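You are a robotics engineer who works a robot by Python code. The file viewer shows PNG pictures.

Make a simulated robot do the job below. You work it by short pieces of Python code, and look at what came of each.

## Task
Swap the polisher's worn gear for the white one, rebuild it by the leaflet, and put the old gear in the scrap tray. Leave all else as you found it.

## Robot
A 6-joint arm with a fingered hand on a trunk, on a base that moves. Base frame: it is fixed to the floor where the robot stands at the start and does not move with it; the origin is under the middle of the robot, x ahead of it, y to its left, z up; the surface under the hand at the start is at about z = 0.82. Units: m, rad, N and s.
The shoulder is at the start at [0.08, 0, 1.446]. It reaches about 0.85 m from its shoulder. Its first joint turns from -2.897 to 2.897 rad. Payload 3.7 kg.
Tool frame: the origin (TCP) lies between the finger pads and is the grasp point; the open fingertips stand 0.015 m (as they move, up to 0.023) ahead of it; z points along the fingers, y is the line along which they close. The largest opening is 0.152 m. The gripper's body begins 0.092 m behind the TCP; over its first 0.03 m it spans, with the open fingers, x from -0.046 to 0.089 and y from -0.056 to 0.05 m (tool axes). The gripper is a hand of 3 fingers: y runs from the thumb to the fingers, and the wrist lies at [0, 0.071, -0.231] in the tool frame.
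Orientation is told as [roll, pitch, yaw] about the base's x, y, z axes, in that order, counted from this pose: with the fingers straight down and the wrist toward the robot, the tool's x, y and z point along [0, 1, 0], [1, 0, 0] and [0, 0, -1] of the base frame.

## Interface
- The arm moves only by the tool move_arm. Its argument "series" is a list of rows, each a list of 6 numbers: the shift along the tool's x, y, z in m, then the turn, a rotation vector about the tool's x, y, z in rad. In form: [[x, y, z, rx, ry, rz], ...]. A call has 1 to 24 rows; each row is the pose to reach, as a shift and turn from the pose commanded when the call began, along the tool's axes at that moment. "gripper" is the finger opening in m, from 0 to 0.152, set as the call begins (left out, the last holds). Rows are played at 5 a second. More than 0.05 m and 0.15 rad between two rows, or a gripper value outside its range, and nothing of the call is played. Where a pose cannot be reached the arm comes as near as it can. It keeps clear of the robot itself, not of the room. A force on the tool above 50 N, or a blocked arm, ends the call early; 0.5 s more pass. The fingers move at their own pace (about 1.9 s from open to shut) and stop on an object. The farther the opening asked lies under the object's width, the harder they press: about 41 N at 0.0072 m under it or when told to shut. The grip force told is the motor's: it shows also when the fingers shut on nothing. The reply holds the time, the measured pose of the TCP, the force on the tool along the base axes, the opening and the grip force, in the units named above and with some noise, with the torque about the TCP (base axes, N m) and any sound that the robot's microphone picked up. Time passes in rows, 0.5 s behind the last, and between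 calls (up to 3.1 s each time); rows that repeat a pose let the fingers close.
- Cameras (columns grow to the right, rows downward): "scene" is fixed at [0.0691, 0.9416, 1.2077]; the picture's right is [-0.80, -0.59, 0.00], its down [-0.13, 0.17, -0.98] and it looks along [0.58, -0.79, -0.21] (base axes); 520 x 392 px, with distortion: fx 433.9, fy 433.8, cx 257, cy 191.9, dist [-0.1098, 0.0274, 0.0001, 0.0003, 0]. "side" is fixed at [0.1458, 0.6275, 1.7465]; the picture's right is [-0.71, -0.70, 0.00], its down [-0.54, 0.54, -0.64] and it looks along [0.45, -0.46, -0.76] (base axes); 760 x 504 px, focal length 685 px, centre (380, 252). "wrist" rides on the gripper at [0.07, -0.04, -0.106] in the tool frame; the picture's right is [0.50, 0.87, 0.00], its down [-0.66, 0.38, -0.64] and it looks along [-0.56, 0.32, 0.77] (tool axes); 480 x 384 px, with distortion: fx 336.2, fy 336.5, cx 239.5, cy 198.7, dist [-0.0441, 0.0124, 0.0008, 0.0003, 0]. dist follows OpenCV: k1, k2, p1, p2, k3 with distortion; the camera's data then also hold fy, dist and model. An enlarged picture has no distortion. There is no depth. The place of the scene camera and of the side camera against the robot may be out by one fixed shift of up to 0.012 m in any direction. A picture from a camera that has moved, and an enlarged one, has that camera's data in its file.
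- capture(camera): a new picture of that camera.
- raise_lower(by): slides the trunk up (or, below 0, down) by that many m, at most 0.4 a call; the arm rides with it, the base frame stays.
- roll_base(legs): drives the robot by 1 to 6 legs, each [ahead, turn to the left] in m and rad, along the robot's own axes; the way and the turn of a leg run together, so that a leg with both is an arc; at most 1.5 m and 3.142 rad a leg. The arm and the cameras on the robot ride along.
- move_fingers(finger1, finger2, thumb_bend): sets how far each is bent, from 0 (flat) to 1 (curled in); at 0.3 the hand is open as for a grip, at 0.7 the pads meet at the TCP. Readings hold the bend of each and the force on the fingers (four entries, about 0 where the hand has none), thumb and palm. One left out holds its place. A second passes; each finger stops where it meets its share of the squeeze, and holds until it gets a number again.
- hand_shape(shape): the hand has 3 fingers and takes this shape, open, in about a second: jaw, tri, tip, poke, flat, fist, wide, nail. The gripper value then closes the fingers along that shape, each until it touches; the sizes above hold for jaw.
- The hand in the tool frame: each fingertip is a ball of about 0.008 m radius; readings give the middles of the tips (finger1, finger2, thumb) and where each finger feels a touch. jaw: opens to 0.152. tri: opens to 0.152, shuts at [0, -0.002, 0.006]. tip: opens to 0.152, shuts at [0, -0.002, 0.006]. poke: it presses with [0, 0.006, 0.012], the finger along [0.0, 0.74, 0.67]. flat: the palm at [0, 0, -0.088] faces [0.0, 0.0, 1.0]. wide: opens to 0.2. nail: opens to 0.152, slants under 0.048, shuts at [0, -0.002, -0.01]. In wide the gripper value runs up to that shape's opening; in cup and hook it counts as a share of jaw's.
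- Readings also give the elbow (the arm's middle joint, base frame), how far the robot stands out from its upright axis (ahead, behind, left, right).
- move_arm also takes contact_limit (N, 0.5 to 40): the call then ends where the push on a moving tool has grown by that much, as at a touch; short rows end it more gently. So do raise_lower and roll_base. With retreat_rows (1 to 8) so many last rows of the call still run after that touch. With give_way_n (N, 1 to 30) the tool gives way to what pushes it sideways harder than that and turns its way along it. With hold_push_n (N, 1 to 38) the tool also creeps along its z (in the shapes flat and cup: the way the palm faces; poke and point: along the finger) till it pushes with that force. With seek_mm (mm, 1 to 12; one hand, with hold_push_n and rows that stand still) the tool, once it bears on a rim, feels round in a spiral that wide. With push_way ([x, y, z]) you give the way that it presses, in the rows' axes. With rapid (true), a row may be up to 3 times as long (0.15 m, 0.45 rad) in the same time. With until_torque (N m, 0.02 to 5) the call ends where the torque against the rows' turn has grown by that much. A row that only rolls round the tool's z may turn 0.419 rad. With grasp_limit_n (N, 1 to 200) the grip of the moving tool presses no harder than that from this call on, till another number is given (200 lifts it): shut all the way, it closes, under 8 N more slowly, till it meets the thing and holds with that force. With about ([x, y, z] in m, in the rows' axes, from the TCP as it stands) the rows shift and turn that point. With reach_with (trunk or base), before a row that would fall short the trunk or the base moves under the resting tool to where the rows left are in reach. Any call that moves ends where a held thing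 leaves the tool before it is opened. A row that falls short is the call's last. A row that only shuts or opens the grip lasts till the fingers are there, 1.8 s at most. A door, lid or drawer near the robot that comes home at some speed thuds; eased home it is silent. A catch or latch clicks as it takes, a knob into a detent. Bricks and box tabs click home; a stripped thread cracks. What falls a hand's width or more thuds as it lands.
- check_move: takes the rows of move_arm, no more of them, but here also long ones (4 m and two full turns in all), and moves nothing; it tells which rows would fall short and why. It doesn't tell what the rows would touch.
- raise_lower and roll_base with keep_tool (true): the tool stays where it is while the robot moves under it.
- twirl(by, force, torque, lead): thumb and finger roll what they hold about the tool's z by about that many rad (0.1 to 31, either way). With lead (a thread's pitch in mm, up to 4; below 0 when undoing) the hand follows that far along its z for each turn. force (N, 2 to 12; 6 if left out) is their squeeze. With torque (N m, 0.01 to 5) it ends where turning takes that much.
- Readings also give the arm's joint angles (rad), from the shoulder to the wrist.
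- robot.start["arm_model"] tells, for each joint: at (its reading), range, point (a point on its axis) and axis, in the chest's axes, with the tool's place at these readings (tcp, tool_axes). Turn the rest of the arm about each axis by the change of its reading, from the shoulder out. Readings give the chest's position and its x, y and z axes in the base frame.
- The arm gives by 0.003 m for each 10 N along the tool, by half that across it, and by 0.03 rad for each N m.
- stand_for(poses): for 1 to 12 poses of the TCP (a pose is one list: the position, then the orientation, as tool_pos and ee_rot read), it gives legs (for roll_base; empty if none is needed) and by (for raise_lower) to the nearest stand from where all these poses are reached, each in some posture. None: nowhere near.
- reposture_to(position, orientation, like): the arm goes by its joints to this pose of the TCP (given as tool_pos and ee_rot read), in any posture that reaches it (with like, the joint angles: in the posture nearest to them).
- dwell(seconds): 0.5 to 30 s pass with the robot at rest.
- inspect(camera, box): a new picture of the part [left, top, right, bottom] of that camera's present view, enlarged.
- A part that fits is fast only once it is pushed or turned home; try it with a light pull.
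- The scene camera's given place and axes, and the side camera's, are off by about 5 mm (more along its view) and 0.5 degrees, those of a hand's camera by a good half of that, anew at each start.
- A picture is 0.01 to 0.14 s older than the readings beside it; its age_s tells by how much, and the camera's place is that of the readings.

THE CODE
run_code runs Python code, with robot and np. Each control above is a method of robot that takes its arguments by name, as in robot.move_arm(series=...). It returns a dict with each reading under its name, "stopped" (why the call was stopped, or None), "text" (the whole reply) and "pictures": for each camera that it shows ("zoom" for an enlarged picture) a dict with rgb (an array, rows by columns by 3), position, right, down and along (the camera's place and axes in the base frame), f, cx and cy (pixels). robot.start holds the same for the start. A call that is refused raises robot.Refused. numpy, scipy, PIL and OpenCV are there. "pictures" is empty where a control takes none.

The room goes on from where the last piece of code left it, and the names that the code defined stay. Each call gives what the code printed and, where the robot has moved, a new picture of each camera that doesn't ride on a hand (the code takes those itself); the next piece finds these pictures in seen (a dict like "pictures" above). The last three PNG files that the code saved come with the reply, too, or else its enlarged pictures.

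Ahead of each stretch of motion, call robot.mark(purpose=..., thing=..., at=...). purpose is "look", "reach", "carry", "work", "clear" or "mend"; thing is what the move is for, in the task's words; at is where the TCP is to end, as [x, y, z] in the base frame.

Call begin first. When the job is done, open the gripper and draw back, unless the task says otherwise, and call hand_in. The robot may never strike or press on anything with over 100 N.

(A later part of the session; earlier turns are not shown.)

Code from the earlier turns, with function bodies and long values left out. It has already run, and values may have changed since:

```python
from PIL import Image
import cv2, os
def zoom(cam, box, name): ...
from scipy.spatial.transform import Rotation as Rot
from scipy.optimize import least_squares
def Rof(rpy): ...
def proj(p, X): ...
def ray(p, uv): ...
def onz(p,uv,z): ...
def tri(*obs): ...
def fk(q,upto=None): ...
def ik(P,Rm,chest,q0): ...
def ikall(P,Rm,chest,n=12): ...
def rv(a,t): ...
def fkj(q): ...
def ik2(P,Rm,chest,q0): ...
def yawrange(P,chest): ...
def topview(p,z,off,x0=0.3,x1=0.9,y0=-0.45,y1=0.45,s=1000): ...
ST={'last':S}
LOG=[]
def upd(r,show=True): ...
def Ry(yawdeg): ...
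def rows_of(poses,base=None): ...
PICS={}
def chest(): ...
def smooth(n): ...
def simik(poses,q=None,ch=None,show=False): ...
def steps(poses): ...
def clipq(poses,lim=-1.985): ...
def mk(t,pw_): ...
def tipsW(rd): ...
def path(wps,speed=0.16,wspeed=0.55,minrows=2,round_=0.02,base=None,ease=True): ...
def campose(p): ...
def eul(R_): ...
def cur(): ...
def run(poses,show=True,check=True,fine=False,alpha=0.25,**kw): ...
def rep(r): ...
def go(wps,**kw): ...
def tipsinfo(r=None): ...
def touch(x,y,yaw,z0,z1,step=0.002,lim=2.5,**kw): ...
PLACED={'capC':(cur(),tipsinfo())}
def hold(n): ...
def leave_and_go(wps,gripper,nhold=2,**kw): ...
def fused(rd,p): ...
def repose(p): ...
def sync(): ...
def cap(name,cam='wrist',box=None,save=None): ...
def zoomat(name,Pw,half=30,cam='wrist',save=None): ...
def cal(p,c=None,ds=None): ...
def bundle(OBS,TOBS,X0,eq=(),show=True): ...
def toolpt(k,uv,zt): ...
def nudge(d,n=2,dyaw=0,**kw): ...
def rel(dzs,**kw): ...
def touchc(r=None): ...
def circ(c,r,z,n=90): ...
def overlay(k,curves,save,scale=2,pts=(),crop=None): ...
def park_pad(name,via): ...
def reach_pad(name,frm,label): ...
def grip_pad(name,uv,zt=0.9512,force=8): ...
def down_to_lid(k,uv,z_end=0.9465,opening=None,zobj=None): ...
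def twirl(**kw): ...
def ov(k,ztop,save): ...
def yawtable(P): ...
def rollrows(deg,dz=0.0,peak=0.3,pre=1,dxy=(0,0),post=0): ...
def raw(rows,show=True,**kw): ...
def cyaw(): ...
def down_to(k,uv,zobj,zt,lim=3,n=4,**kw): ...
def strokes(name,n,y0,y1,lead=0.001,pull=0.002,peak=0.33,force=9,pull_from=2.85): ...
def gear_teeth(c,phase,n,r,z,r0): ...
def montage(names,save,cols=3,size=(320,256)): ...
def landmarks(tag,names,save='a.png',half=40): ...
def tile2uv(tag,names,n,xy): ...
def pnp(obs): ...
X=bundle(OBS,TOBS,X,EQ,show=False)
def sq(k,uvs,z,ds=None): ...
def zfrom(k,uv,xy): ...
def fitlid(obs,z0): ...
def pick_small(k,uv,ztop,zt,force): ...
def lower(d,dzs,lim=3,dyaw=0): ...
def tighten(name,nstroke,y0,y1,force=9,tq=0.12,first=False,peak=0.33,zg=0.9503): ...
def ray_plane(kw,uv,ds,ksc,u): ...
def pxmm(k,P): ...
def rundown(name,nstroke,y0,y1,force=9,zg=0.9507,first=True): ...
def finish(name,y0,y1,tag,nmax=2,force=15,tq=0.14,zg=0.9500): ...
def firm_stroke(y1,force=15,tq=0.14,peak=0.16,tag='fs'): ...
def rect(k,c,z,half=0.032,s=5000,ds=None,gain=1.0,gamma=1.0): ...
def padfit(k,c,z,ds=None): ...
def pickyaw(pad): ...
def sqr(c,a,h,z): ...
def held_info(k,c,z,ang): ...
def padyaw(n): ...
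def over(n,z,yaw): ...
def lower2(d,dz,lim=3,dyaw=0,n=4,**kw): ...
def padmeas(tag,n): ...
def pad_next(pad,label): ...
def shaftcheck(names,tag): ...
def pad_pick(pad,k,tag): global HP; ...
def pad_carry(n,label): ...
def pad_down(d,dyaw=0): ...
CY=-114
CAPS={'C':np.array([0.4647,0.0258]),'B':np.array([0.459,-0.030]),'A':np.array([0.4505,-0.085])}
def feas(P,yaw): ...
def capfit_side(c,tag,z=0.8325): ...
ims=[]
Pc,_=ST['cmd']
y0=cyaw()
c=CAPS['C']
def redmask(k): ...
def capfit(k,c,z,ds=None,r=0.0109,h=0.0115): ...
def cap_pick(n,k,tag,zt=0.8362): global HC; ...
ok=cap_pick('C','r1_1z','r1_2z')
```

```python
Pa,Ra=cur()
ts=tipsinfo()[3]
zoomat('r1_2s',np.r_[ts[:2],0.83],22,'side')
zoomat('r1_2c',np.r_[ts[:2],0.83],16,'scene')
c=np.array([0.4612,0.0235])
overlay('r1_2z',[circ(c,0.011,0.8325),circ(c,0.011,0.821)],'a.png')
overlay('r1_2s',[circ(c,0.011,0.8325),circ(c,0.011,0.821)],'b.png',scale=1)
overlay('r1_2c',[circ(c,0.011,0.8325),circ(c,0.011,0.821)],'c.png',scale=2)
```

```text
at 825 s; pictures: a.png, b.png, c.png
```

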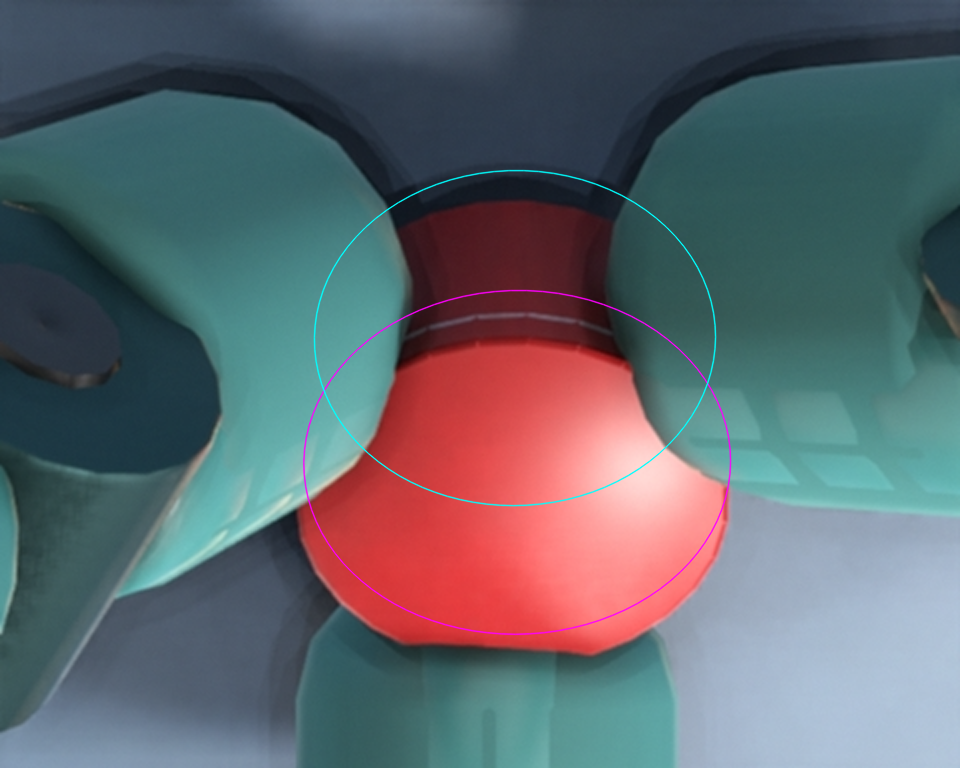

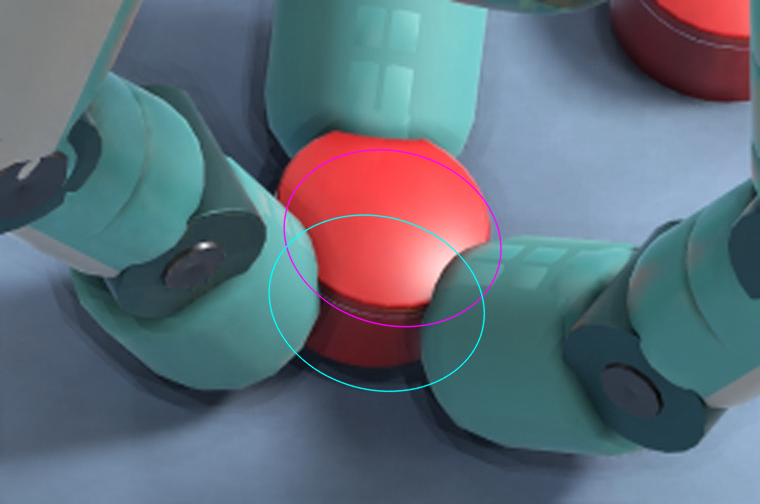

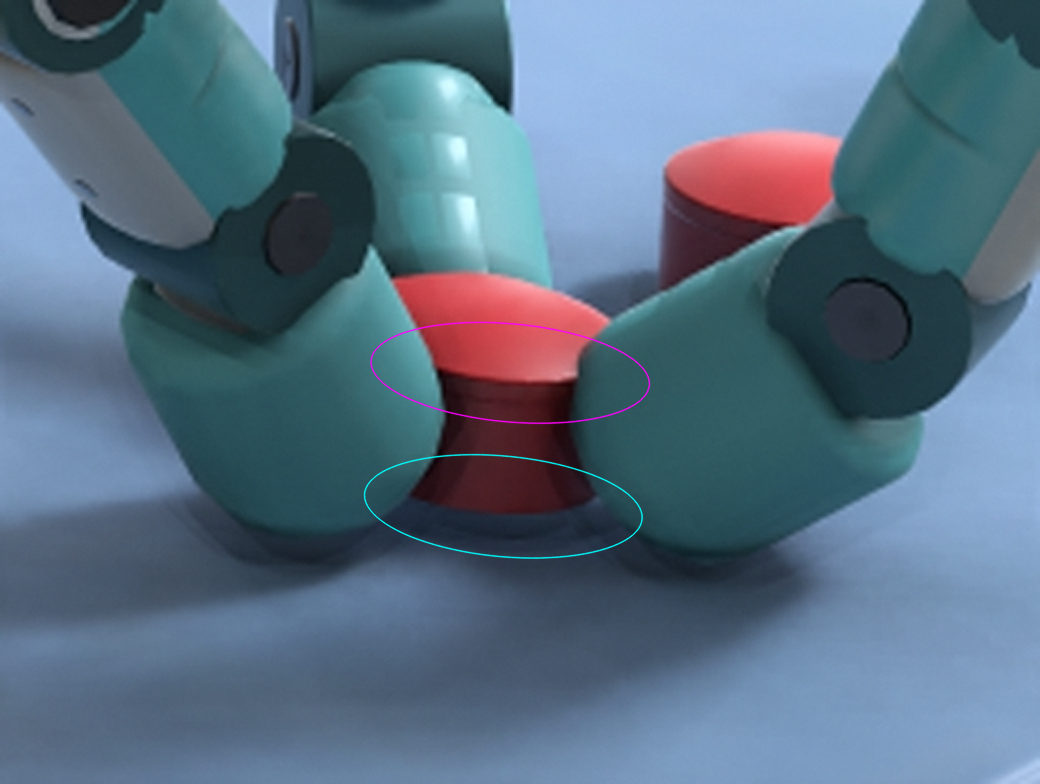

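```python
def cap_edges(k,P):
    p=cal(PICS[k]); rgb=cv2.GaussianBlur(PICS[k]['rgb'].astype(np.float32),(0,0),0.8)
    m=((rgb[...,0]>1.25*rgb[...,1])&(rgb[...,0]>1.2*rgb[...,2])&(rgb[...,0]>22)&(rgb[...,2]>0.62*rgb[...,1])).astype(np.uint8)
    m=cv2.morphologyEx(m,cv2.MORPH_CLOSE,np.ones((5,5),np.uint8)); m=cv2.morphologyEx(m,cv2.MORPH_OPEN,np.ones((3,3),np.uint8))
    n,lab,stats,cen=cv2.connectedComponentsWithStats(m); u=proj(p,P)
    i=1+np.argmin([np.linalg.norm(cen[j]-u)+(1e3 if stats[j,4]<1200 else 0) for j in range(1,n)]); m=(lab==i).astype(np.uint8)
    cs,_=cv2.findContours(m,cv2.RETR_EXTERNAL,cv2.CHAIN_APPROX_NONE); uv=max(cs,key=len)[::3,0,:].astype(float)
    hull=cv2.convexHull(uv.astype(np.float32))
    conv=np.array([abs(cv2.pointPolygonTest(hull,(float(a),float(b)),True))<0.8 for a,b in uv])
    R=rgb[...,0]; inner=cv2.erode(m,np.ones((9,9),np.uint8))>0
    thr,_=cv2.threshold(R[m>0].astype(np.uint8),0,255,cv2.THRESH_OTSU)
    b=((R>thr)&(m>0)).astype(np.uint8); b=cv2.morphologyEx(b,cv2.MORPH_OPEN,np.ones((7,7),np.uint8))
    cs,_=cv2.findContours(b,cv2.RETR_EXTERNAL,cv2.CHAIN_APPROX_NONE); t=max(cs,key=len)[::3,0,:]
    rim=t[inner[t[:,1],t[:,0]]].astype(float)
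    return uv,conv,rim
CM=dict(r=0.0110,rt=0.0108,h=0.0115)
def cap_model(x):
    R=Rot.from_rotvec([x[3],x[4],0]).as_matrix(); a=np.linspace(0,2*np.pi,61)
    ring=lambda r,h: x[:3]+np.c_[r*np.cos(a),r*np.sin(a),np.full(61,h)]@R.T
    return ring(CM['r'],0),ring(CM['r'],CM['h']-0.0015),ring(CM['rt'],CM['h'])
def cap_pose(keys,P0,tilt0=(0,0),ds=None,show=True,fixtilt=False):
    E={k:cap_edges(k,np.array(P0)+[0,0,0.007]) for k in keys}
    def cam(k,x): return cal(PICS[k],ds=((x[5:8] if ds is None else ds) if PICS[k]['cam']=='wrist' else None))
    def f(x):
        out=[]; b,s,t=cap_model(x)
        for k in keys:
            p=cam(k,x); sc=np.linalg.norm(x[:3]-p['position'])/p['f']*1000; uv,conv,rim=E[k]
            hull=cv2.convexHull((proj(p,np.vstack([b,s,t]))*1).astype(np.float32)); top=proj(p,t).astype(np.float32)
            d=np.array([cv2.pointPolygonTest(hull,(a,c),True) for a,c in uv])*sc
            out+= [np.where(conv,d,np.minimum(d,0))/0.1, np.array([cv2.pointPolygonTest(top,(a,c),True) for a,c in rim])*sc/0.1]
        out.append(x[5:8]/0.0004); out.append((x[3:5]-np.array(tilt0))/(0.0005 if fixtilt else 0.1))
        return np.concatenate(out)
    x0=np.r_[P0,tilt0,0,0,0]; sc=np.array([1e-3]*3+[0.05]*2+[1e-3]*3)
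    g=lambda y:f(x0+(y-10)*sc)
    s=least_squares(g,np.full(8,10.),loss='soft_l1',diff_step=2e-3); s=least_squares(g,s.x,loss='cauchy',diff_step=1e-3); x=x0+(s.x-10)*sc
    if show:
        ims=[]
        for k in keys:
            p=cam(k,x); im=np.ascontiguousarray(PICS[k]['rgb']).copy(); b,s_,t=cap_model(x)
            for cv_,col in ((b,(0,255,255)),(t,(255,255,255))): cv2.polylines(im,[np.round(proj(p,cv_)*16).astype(np.int32)],False,col,1,cv2.LINE_AA,4)
            u=proj(p,x[:3]+[0,0,0.004]).astype(int); ims.append(np.pad(im,((200,200),(200,200),(0,0)))[u[1]:u[1]+400,u[0]:u[0]+400])
        Image.fromarray(np.hstack(ims)).save('c.png')
    print('bottom',x[:3],'tilt',np.degrees(x[3:5]).round(1),'ds',(x[5:8]*1000).round(2))
    return x
x=cap_pose(['r1_2z','r1_2s','r1_2c'],[0.4625,0.023,0.8245])
Pa,Ra=cur(); HB=Ra.T@(x[:3]-(Pa+x[5:8])); print('HB',HB)
```

```text
bottom [0.463  0.0247 0.8251] tilt [ 0.4 -4.1] ds [ 0.45  0.78 -0.33]
HB [0.0004 0.0012 0.0107]
at 825 s; pictures: c.png
```

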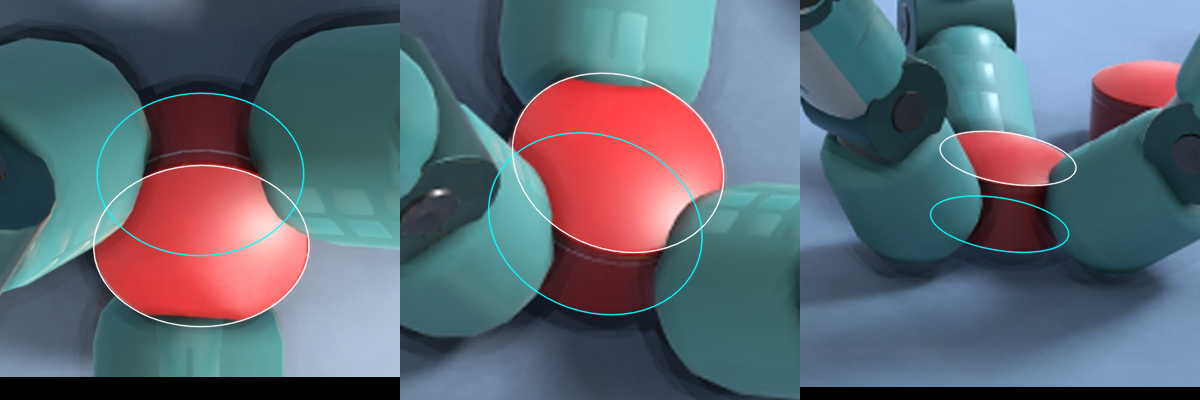

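```python
def cap_held(x):
    global HB,RC
    Pa,Ra=cur(); HB=Ra.T@(x[:3]-(Pa+x[5:8])); RC=Rot.from_rotvec([-x[3],-x[4],0]).as_matrix()@Ra
def cap_carry(n,label):
    pin=X['pin'+n]; T=lambda z: np.r_[pin[:2],z]-RC@HB
    robot.mark(purpose='carry',thing=label,at=list(T(0.9525)))
    Pa,Ra=cur()
    return go([(Pa+[0,0,0.06],CY),((0.512,0.08,0.985),RC),(T(0.980),RC),(T(0.9632),RC)],round_=[0.04,0.05,0.014],speed=0.16)
def cap_meas(tag,n,tilt0=(0,0)):
    Pa,Ra=cur(); P=Pa+Ra@HB; pin=X['pin'+n]
    cap(tag+'z','wrist',[180,110,300,206]); zoomat(tag+'s',P+[0,0,0.002],22,'side'); zoomat(tag+'c',P-[0,0,0.001],16,'scene')
    x=cap_pose([tag+'z',tag+'s',tag+'c'],P,tilt0)
    print('bottom - pin top (mm)',((x[:3]-pin)*1000).round(2),' by readings',((P-pin)*1000).round(2))
    overlay(tag+'c',[circ(pin,0.0033,0.958),circ(x[:3],0.0033,x[2])],'b.png',scale=2)
    overlay(tag+'z',[circ(pin,0.0033,0.958),circ(pin,0.0082,0.9497)],'a.png',scale=2)
    return x
cap_held(x)
r=cap_carry('C','first red cap onto its pin')
x=cap_meas('r1_3','C')
```

```text
t 828.2 pos [0.5739 0.1873 0.9743] rot [  -3.8   -2.1 -114. ] F [0.1, -0.6, 0.1] T [0.01, 0.03, -0.02] w 0.0189 gf 25.5 ff [23.6, 22.0, 0.1] h 1.4456
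    ['touch: [[0.0097, 0.0057, 0.004], [-0.0098, 0.0064, 0.0032], [-0.0001, -0.0094, 0.0035]]']
bottom [0.5724 0.1858 0.9643] tilt [-0.7  2.1] ds [0.68 0.43 0.88]
bottom - pin top (mm) [-1.06  1.07  5.83]  by readings [-0.55  1.2   5.17]
at 828 s; pictures: scene, side, c.png, b.png, a.png
```

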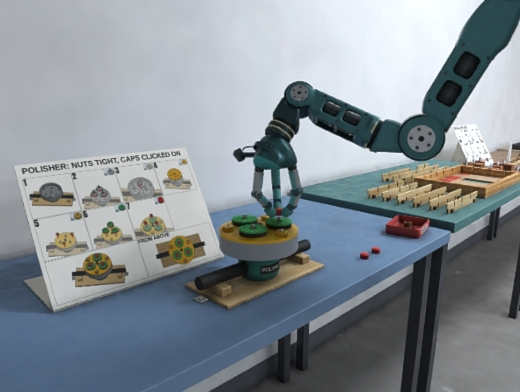

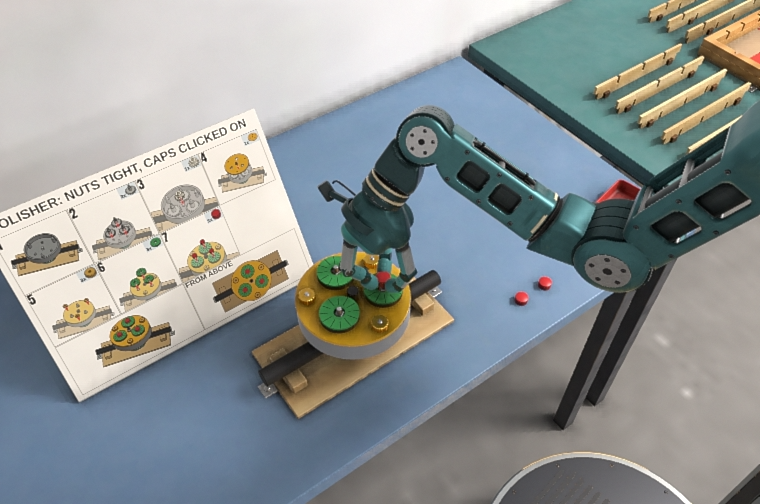

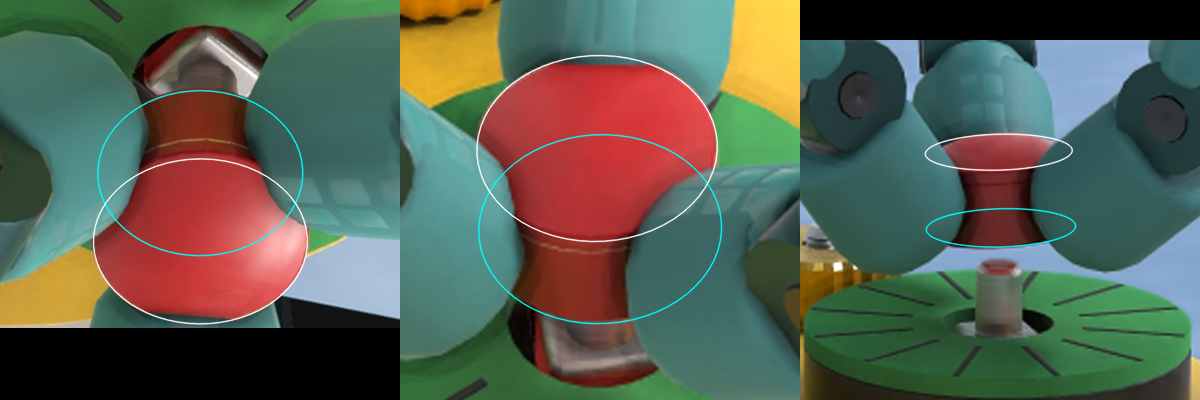

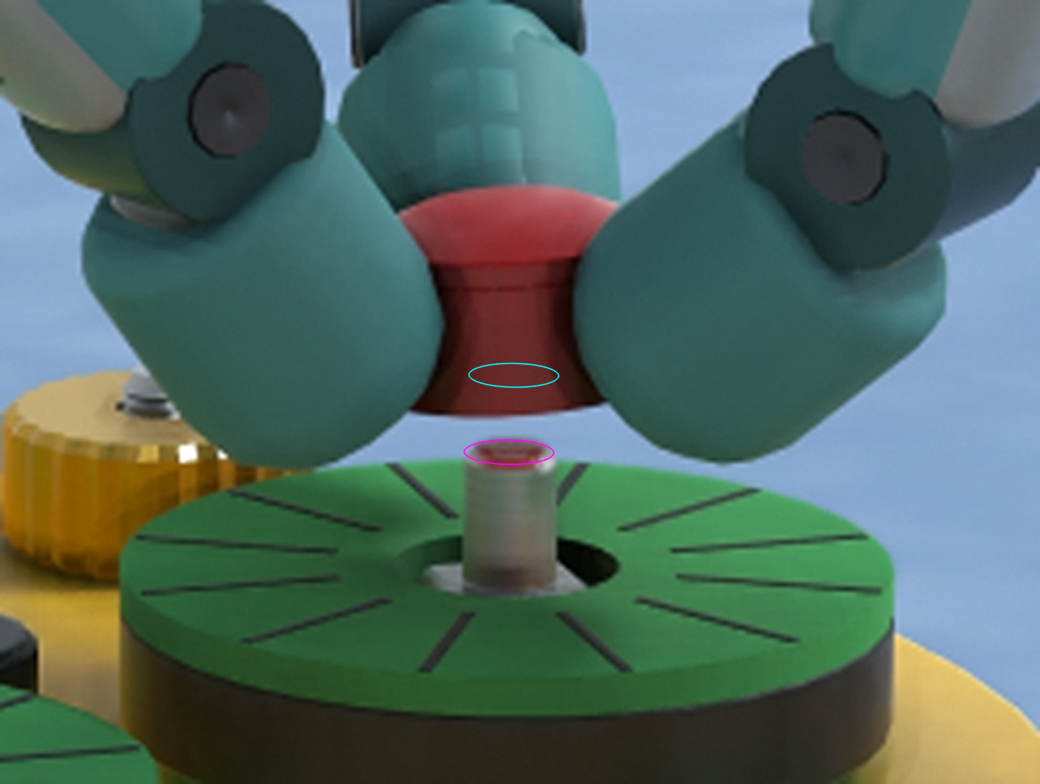

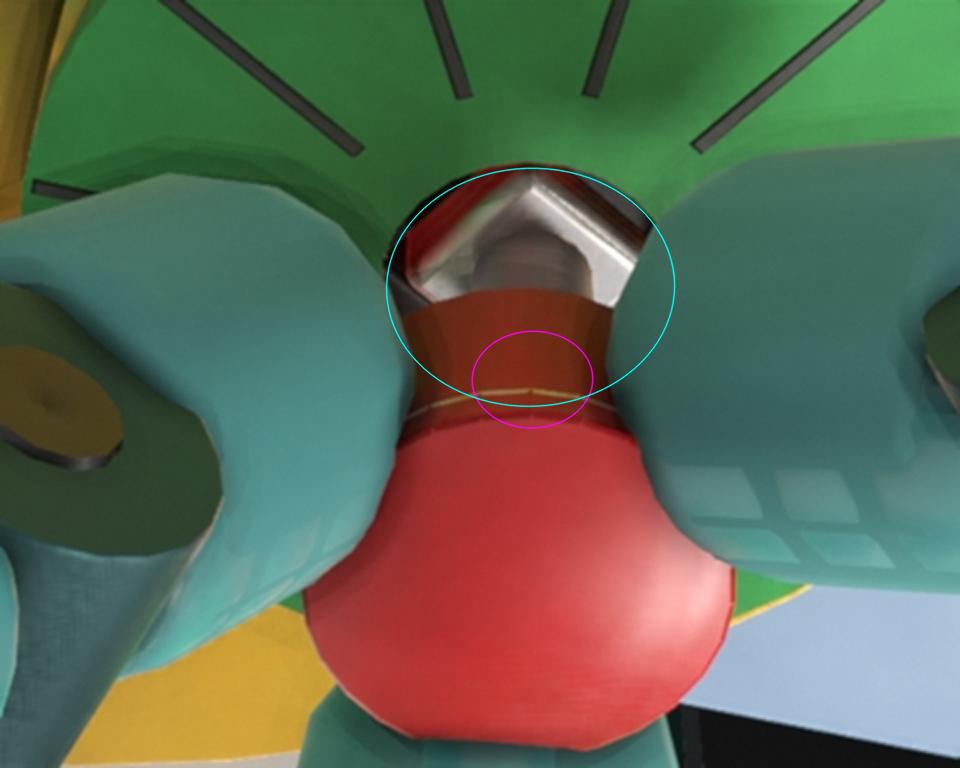

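```python
r=lower([0.0008,-0.0008],[0.001,0.003,0.0048,0.0062,0.0076,0.009,0.0102,0.0112],lim=3)
x=cap_meas('r1_4','C')
```

```text
t 830.3 pos [0.5752 0.1861 0.9626] rot [  -3.7   -1.9 -114. ] F [0.9, -0.2, 1.2] T [0.03, 0.01, 0.0] w 0.0189 gf 24.8 ff [24.7, 22.2, 0.0] h 1.4456
    ['touch: [[0.0094, 0.0057, 0.0045], [-0.0104, 0.0072, 0.0032], [0.0014, -0.0093, 0.0039]]']
bottom [0.5737 0.1844 0.9524] tilt [-0.4  3.7] ds [0.26 0.12 0.06]
bottom - pin top (mm) [ 0.24 -0.33 -6.12]  by readings [ 0.78 -0.02 -6.54]
at 830 s; pictures: scene, side, c.png, b.png, a.png
```

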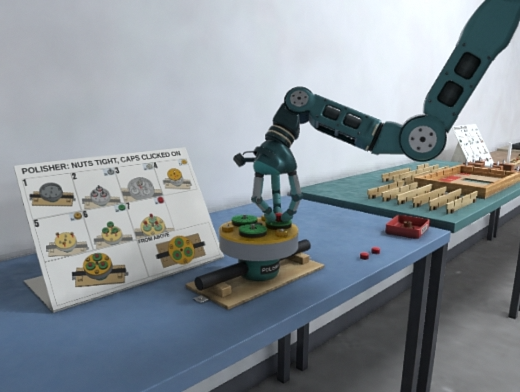

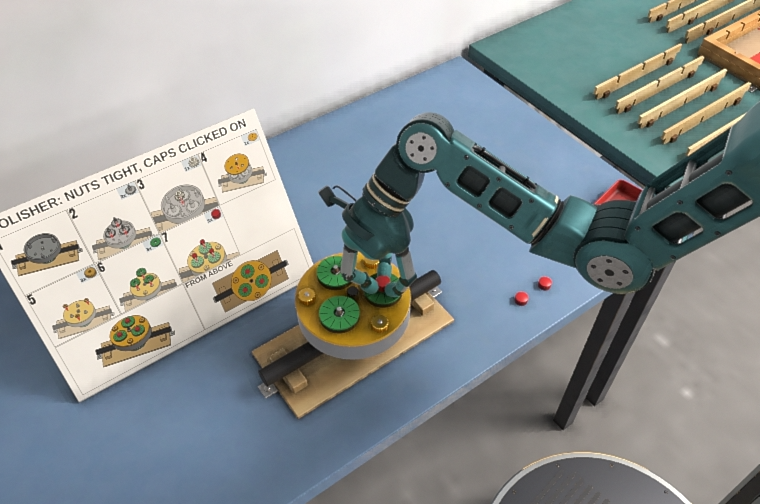

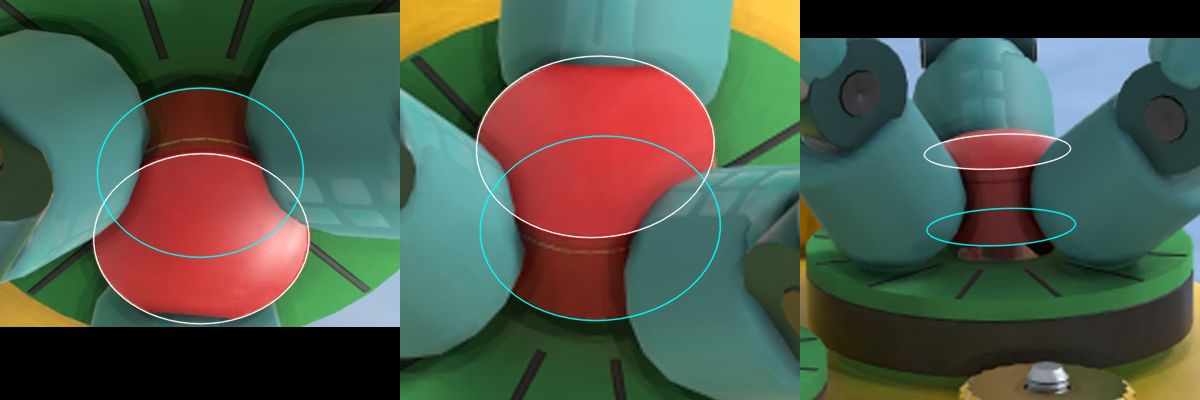

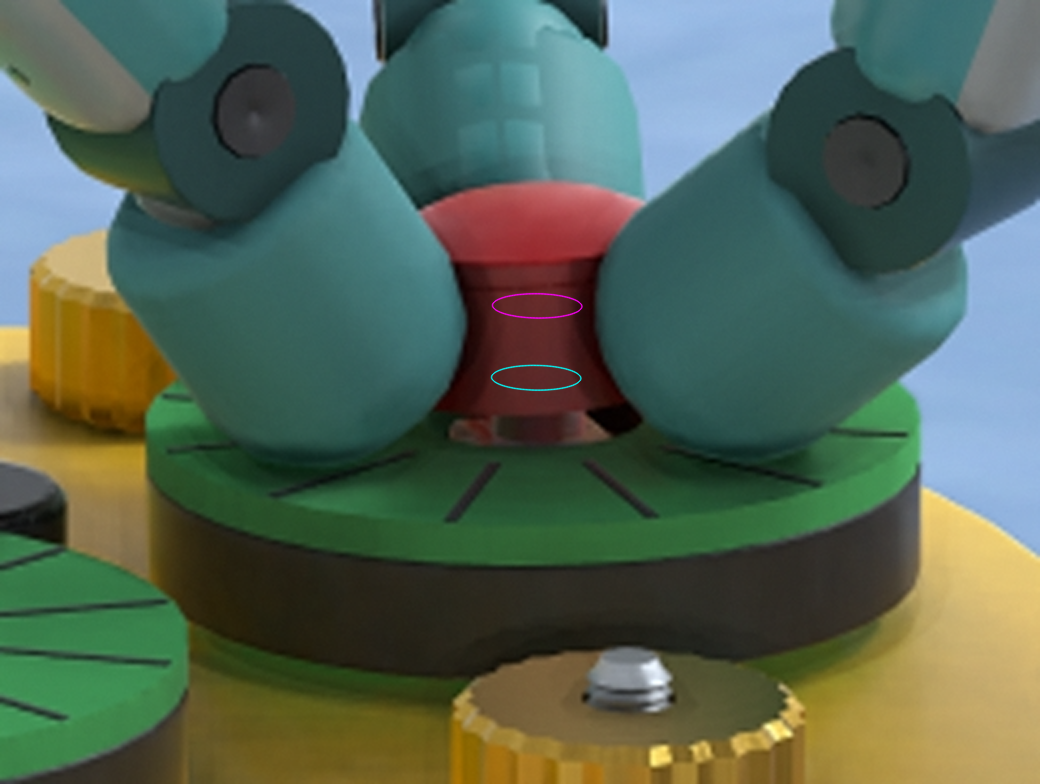

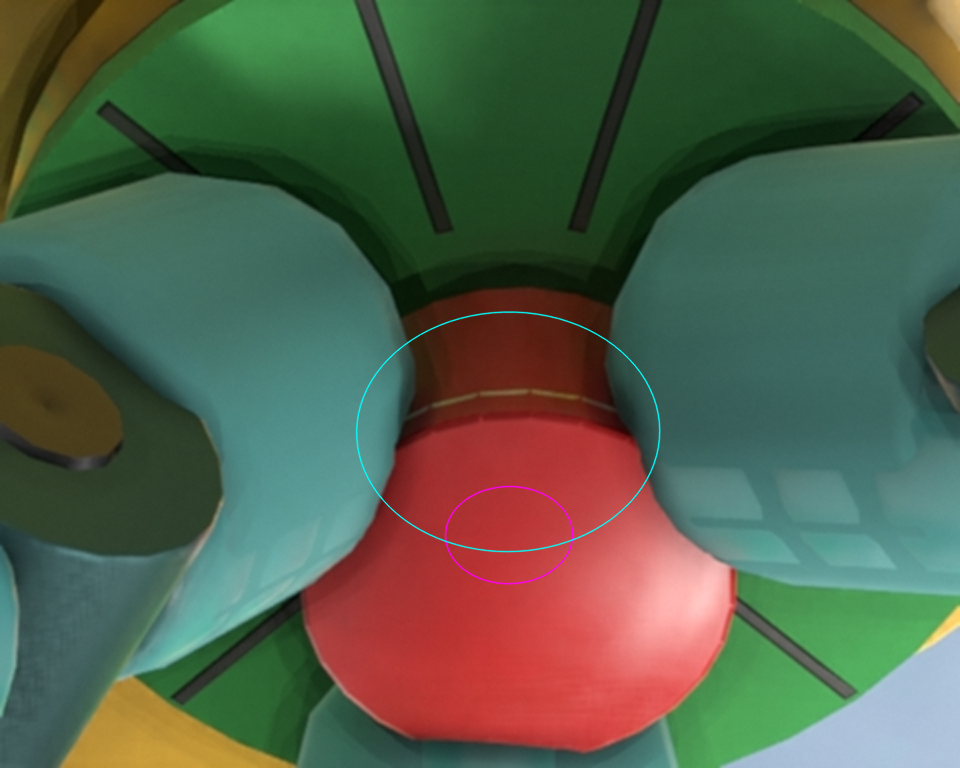

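```python
for i,l in enumerate(LOG):
    if 'heard' in l.get('text',''):
        for j in (i-2,i-1,i):
            m=LOG[j]; print(j,m['clock'],m['tool_pos'],m['contact_force'],m['grip_width'],m['gripper_force'],m['stopped'],[t for t in m['text'].split('\n') if 'heard' in t or 'mean' in t])
        print()
```

```text
3 10.3 [0.5741, 0.1857, 0.9644] [0.1, -0.3, 0.0] 0.0311 0.1 stopped in row 6: the force on the tool changed by as much as was asked; the commanded pose now lies on the row's line, as far along as the tool got []
4 12.2 [0.5749, 0.1837, 0.9644] [1.1, 0.0, 0.0] 0.0182 29.8 None ['mean force: [-0.05, -0.03, 0.4]']
5 14.8 [0.5753, 0.1838, 0.9893] [-0.2, 0.8, 0.0] 0.0184 30.6 None ['heard: pop']

9 24.6 [0.587, 0.2614, 0.9644] [-0.3, 0.0, 0.0] 0.0319 0.2 None []
10 26.2 [0.586, 0.2618, 0.9663] [0.0, -0.2, 0.1] 0.0168 21.2 None ['mean force: [0.03, -0.13, -0.01]']
11 28.1 [0.5878, 0.2612, 0.995] [0.5, -0.8, -0.7] 0.0169 20.8 None ['heard: pop']

15 38.4 [0.648, 0.2115, 0.9649] [-0.3, -0.6, -0.3] 0.0326 0.0 None []
16 40.6 [0.6482, 0.2116, 0.9647] [0.4, 0.3, 0.3] 0.0169 19.9 None ['mean force: [-0.31, 0.0, 0.06]']
17 43.2 [0.648, 0.2119, 0.9944] [-0.1, 0.0, 0.5] 0.0168 21.3 None ['heard: pop']
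at 830 s; pictures: none, as the robot has not moved
```

```python
def cap_above(n,label):
    pin=X['pin'+n]; Pc,Rc=ST['cmd']; R0=Ry(CY)
    robot.mark(purpose='work',thing=label,at=list(np.r_[pin[:2],0.974]))
    T=np.r_[pin[:2]-(R0@np.array([0,0.0003,0]))[:2],0.983]
    ps=hold(1)+path([(Pc+[0,0,0.010],Rc),(T,R0)],base=ST['cmd'],round_=0.005,speed=0.05)
    return run(ps,gripper=0.03)
r=cap_above('C','press the first red cap until it clicks')
pin=X['pinC']
zoomat('r1_5c',np.r_[pin[:2],0.96],16,'scene')
overlay('r1_5c',[circ(pin,0.011,0.9497),circ(pin,0.0108,0.9612)],'b.png',scale=2)
cap('r1_5z','wrist',[180,90,300,186]); zoomat('r1_5s',np.r_[pin[:2],0.958],22,'side')
x=cap_pose(['r1_5z','r1_5s','r1_5c'],np.r_[pin[:2],0.952])
```

```text
t 832.4 pos [0.5727 0.1854 0.9826] rot [  -0.2    0.1 -114.1] F [0.4, 0.0, -0.2] T [0.01, 0.03, -0.01] w 0.0304 gf 0.1 ff [0.0, 0.0, 0.0] h 1.4456
bottom [0.5737 0.1847 0.9508] tilt [1.3 0.2] ds [ 1.58 -0.68  0.94]
at 832 s; pictures: scene, side, b.png, c.png
```

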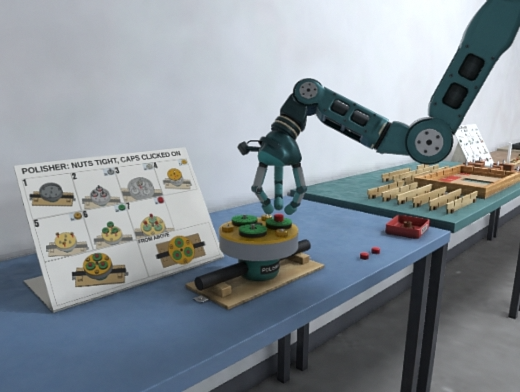

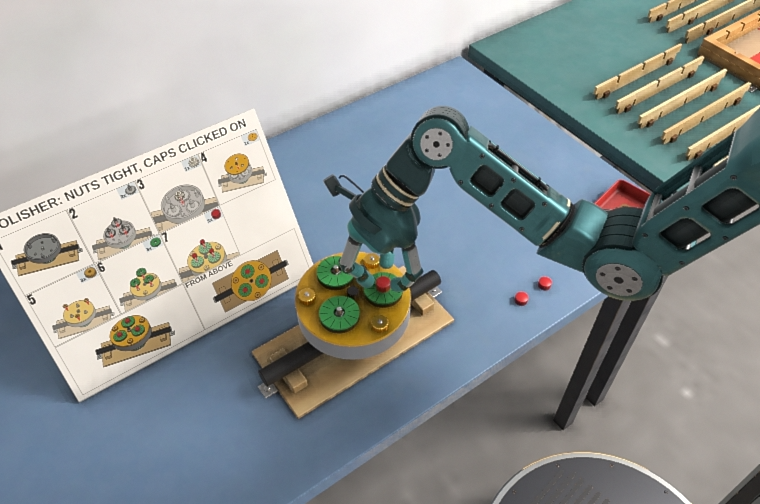

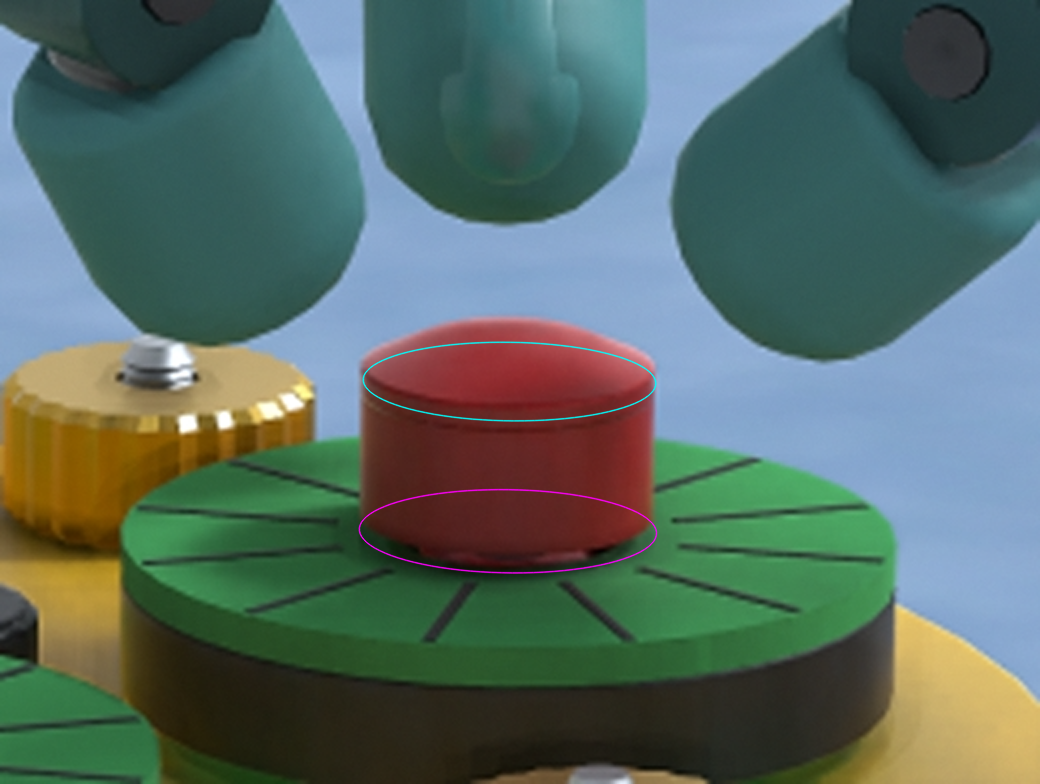

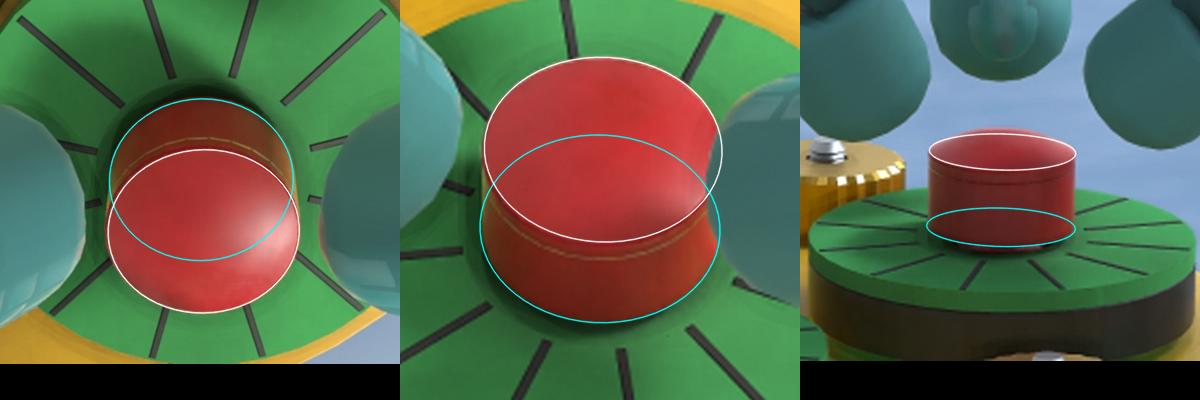

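```python
def cap_press(d,lim=18,zend=0.9665):
    Pa,Ra=cur(); R0=Ry(CY); xy=Pa[:2]+np.array(d)
    zs=[Pa[2],Pa[2]-0.001]+list(np.arange(Pa[2]-0.004,zend-1e-4,-0.0015))
    return run([(np.r_[xy,z],R0) for z in zs],fine=True,gripper=0.0,grasp_limit_n=30,contact_limit=lim)
r=cap_press([-0.0005,0.0])
print(r['fingertips'])
zoomat('r1_6c',np.r_[pin[:2],0.96],16,'scene')
overlay('r1_6c',[circ(pin,0.011,0.9497),circ(pin,0.0108,0.9612)],'b.png',scale=2)
```

```text
t 835.3 pos [0.577  0.1843 0.9769] rot [   0.9    0.3 -114.3] F [1.8, -0.1, 2.0] T [0.0, -0.02, 0.05] w 0.0 gf 30.6 ff [0.1, 0.0, 0.0] h 1.4454
    ['heard: snap', "stopped in row 11: the force on the tool changed by as much as was asked; the commanded pose now lies on the row's line, as far along as the tool got"]
[[0.0058, 0.0032, 0.0059], [-0.0056, 0.0027, 0.0051], [-0.0006, -0.0046, 0.0067]]
at 835 s; pictures: scene, side, b.png
```

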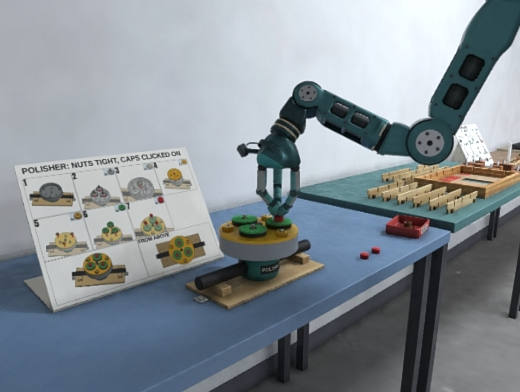

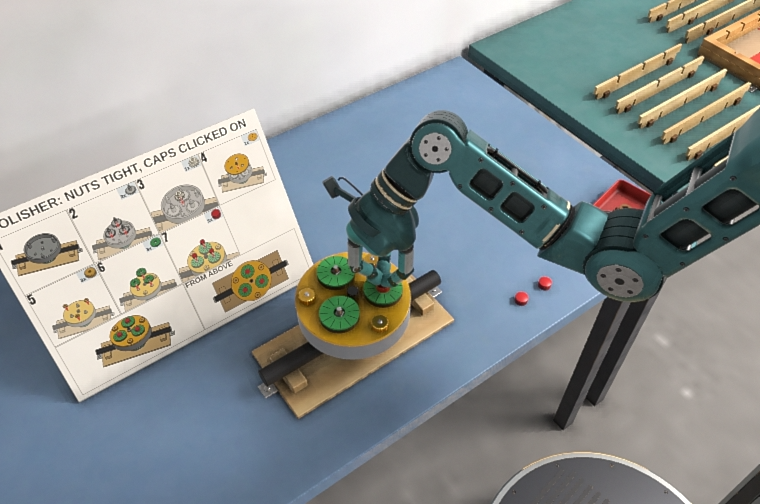

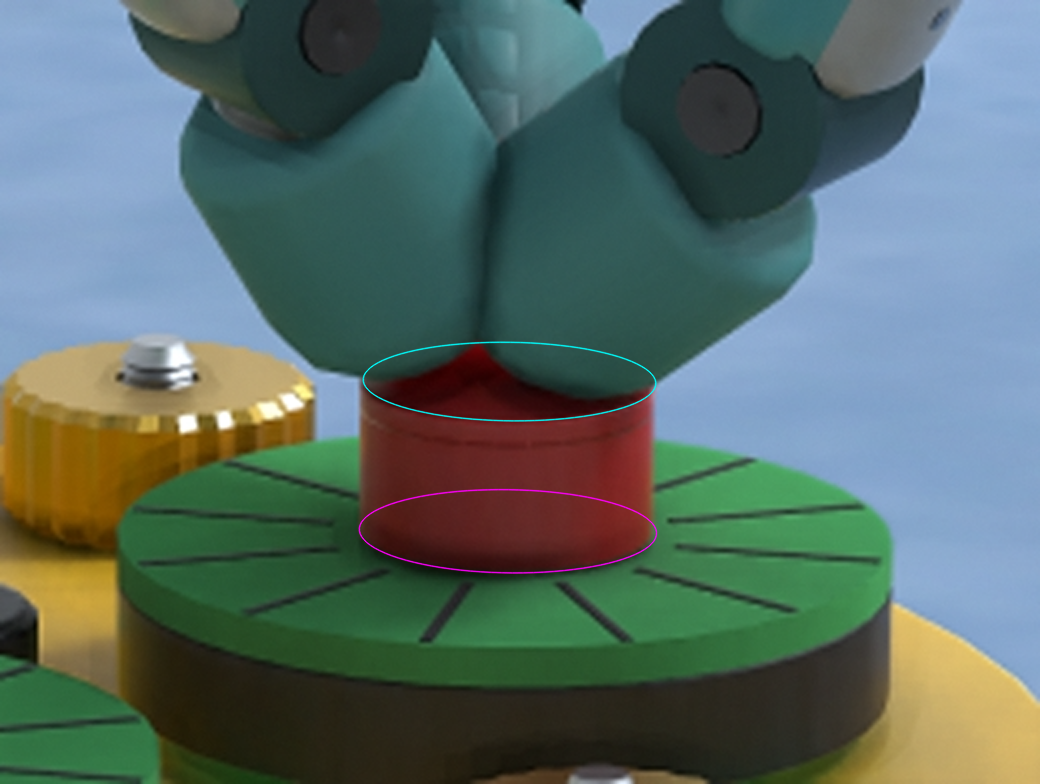

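```python
def cap_check(n,label,off=(0,0)):
    pin=X['pin'+n]; Pa,Ra=cur(); R0=Ry(CY); xy=pin[:2]+np.array(off)-(R0@np.array([0,0.001,0]))[:2]
    robot.mark(purpose='work',thing=label,at=list(np.r_[xy,0.966]))
    zs=[Pa[2]+0.001,Pa[2]+0.001,Pa[2]-0.001,0.9715,0.968,0.966,0.9652]
    r=run([(np.r_[xy,z],R0) for z in zs],fine=True,gripper=0.032,grasp_limit_n=9)
    assert not r['stopped'] and np.linalg.norm(r['contact_force'])<3
    r=run(hold(3),gripper=0.008,grasp_limit_n=9,check=False)
    r=run([(ST['cmd'][0]+[0,0,dz],ST['cmd'][1]) for dz in (0.0005,0.001,0.0013,0.0013,0.0013)],contact_limit=3.5,check=False)
    return r
r=cap_check('C','light pull on the first red cap')
zoomat('r1_7c',np.r_[pin[:2],0.96],16,'scene')
overlay('r1_7c',[circ(pin,0.011,0.9497),circ(pin,0.0108,0.9612)],'b.png',scale=2)
```

```text
t 836.8 pos [0.5728 0.1859 0.9642] rot [  -0.    -0.3 -113.7] F [0.9, 0.4, 0.0] T [0.0, -0.03, 0.03] w 0.0321 gf 0.0 ff [0.1, 0.0, 0.0] h 1.4456
t 838.2 pos [0.5726 0.1863 0.964 ] rot [  -0.    -0.3 -113.7] F [0.7, -1.4, 1.6] T [0.02, -0.02, -0.01] w 0.0224 gf 6.7 ff [5.1, 3.9, 0.0] h 1.4455
    ['mean force: [0.38, -0.66, -0.06]', 'touch: [[0.0101, 0.0059, 0.006], [-0.0089, 0.0065, 0.0056], [-0.0004, -0.0106, 0.0053]]']
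t 840.0 pos [0.5722 0.1864 0.9666] rot [  -0.    -0.3 -113.7] F [0.9, 0.3, -1.2] T [0.01, 0.0, 0.0] w 0.0224 gf 6.5 ff [4.7, 3.7, 0.0] h 1.448
    ['mean force: [0.32, -0.61, -0.61]', 'touch: [[0.0101, 0.0057, 0.0065], [-0.0097, 0.0059, 0.0047], [0.0004, -0.0113, 0.0048]]']
at 840 s; pictures: scene, side, b.png
```

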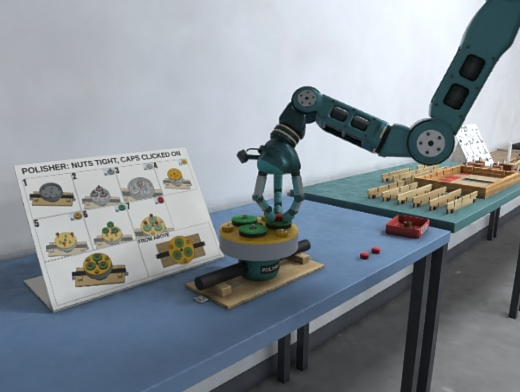

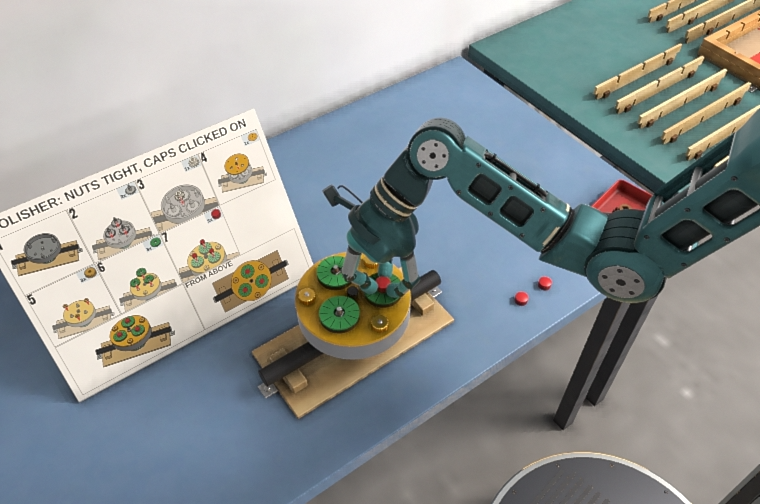

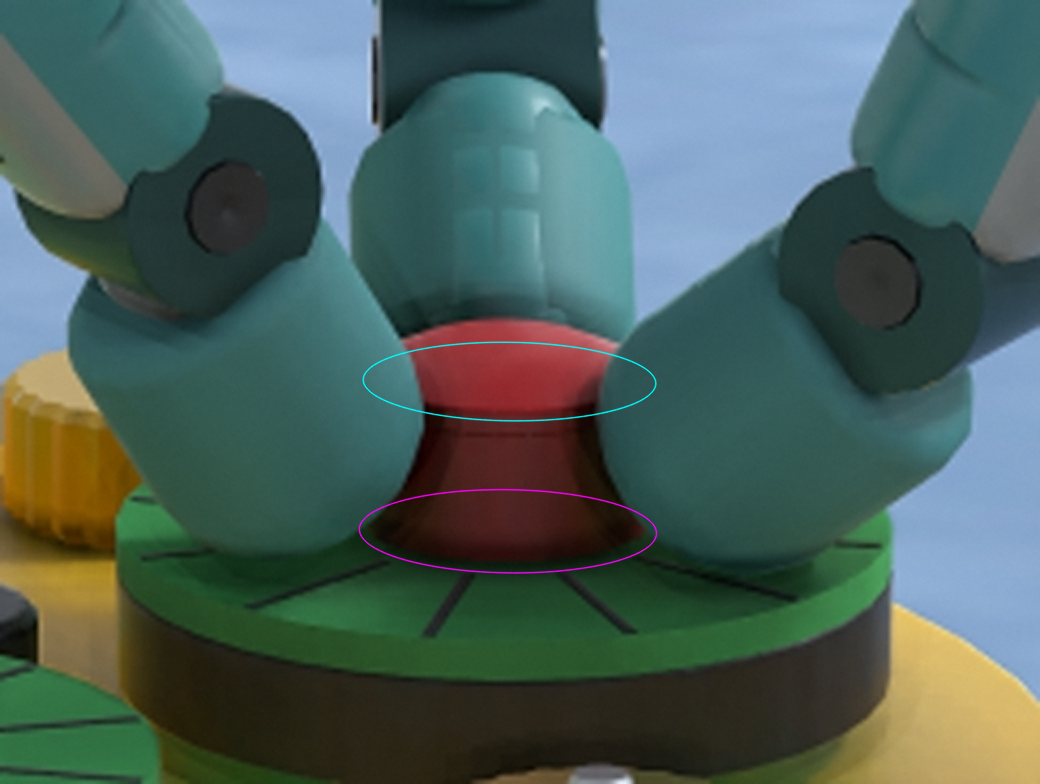

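```python
r=run([(ST['cmd'][0]+[0,0,dz],ST['cmd'][1]) for dz in (0.0005,0.001,0.0014,0.0014,0.0014)],contact_limit=2.5,check=False)
zoomat('r1_8c',np.r_[pin[:2],0.96],16,'scene')
overlay('r1_8c',[circ(pin,0.011,0.9497),circ(pin,0.0108,0.9612)],'b.png',scale=2)
```

```text
t 841.5 pos [0.5731 0.1859 0.9675] rot [  -0.    -0.3 -113.7] F [0.2, -0.1, -2.4] T [-0.01, 0.02, -0.03] w 0.0225 gf 9.3 ff [7.0, 5.7, 0.0] h 1.4481
    ['mean force: [-0.1, -0.08, -2.48]', 'touch: [[0.0096, 0.0048, 0.005], [-0.0093, 0.0058, 0.006], [-0.0004, -0.0112, 0.0058]]']
at 842 s; pictures: scene, side, b.png
```

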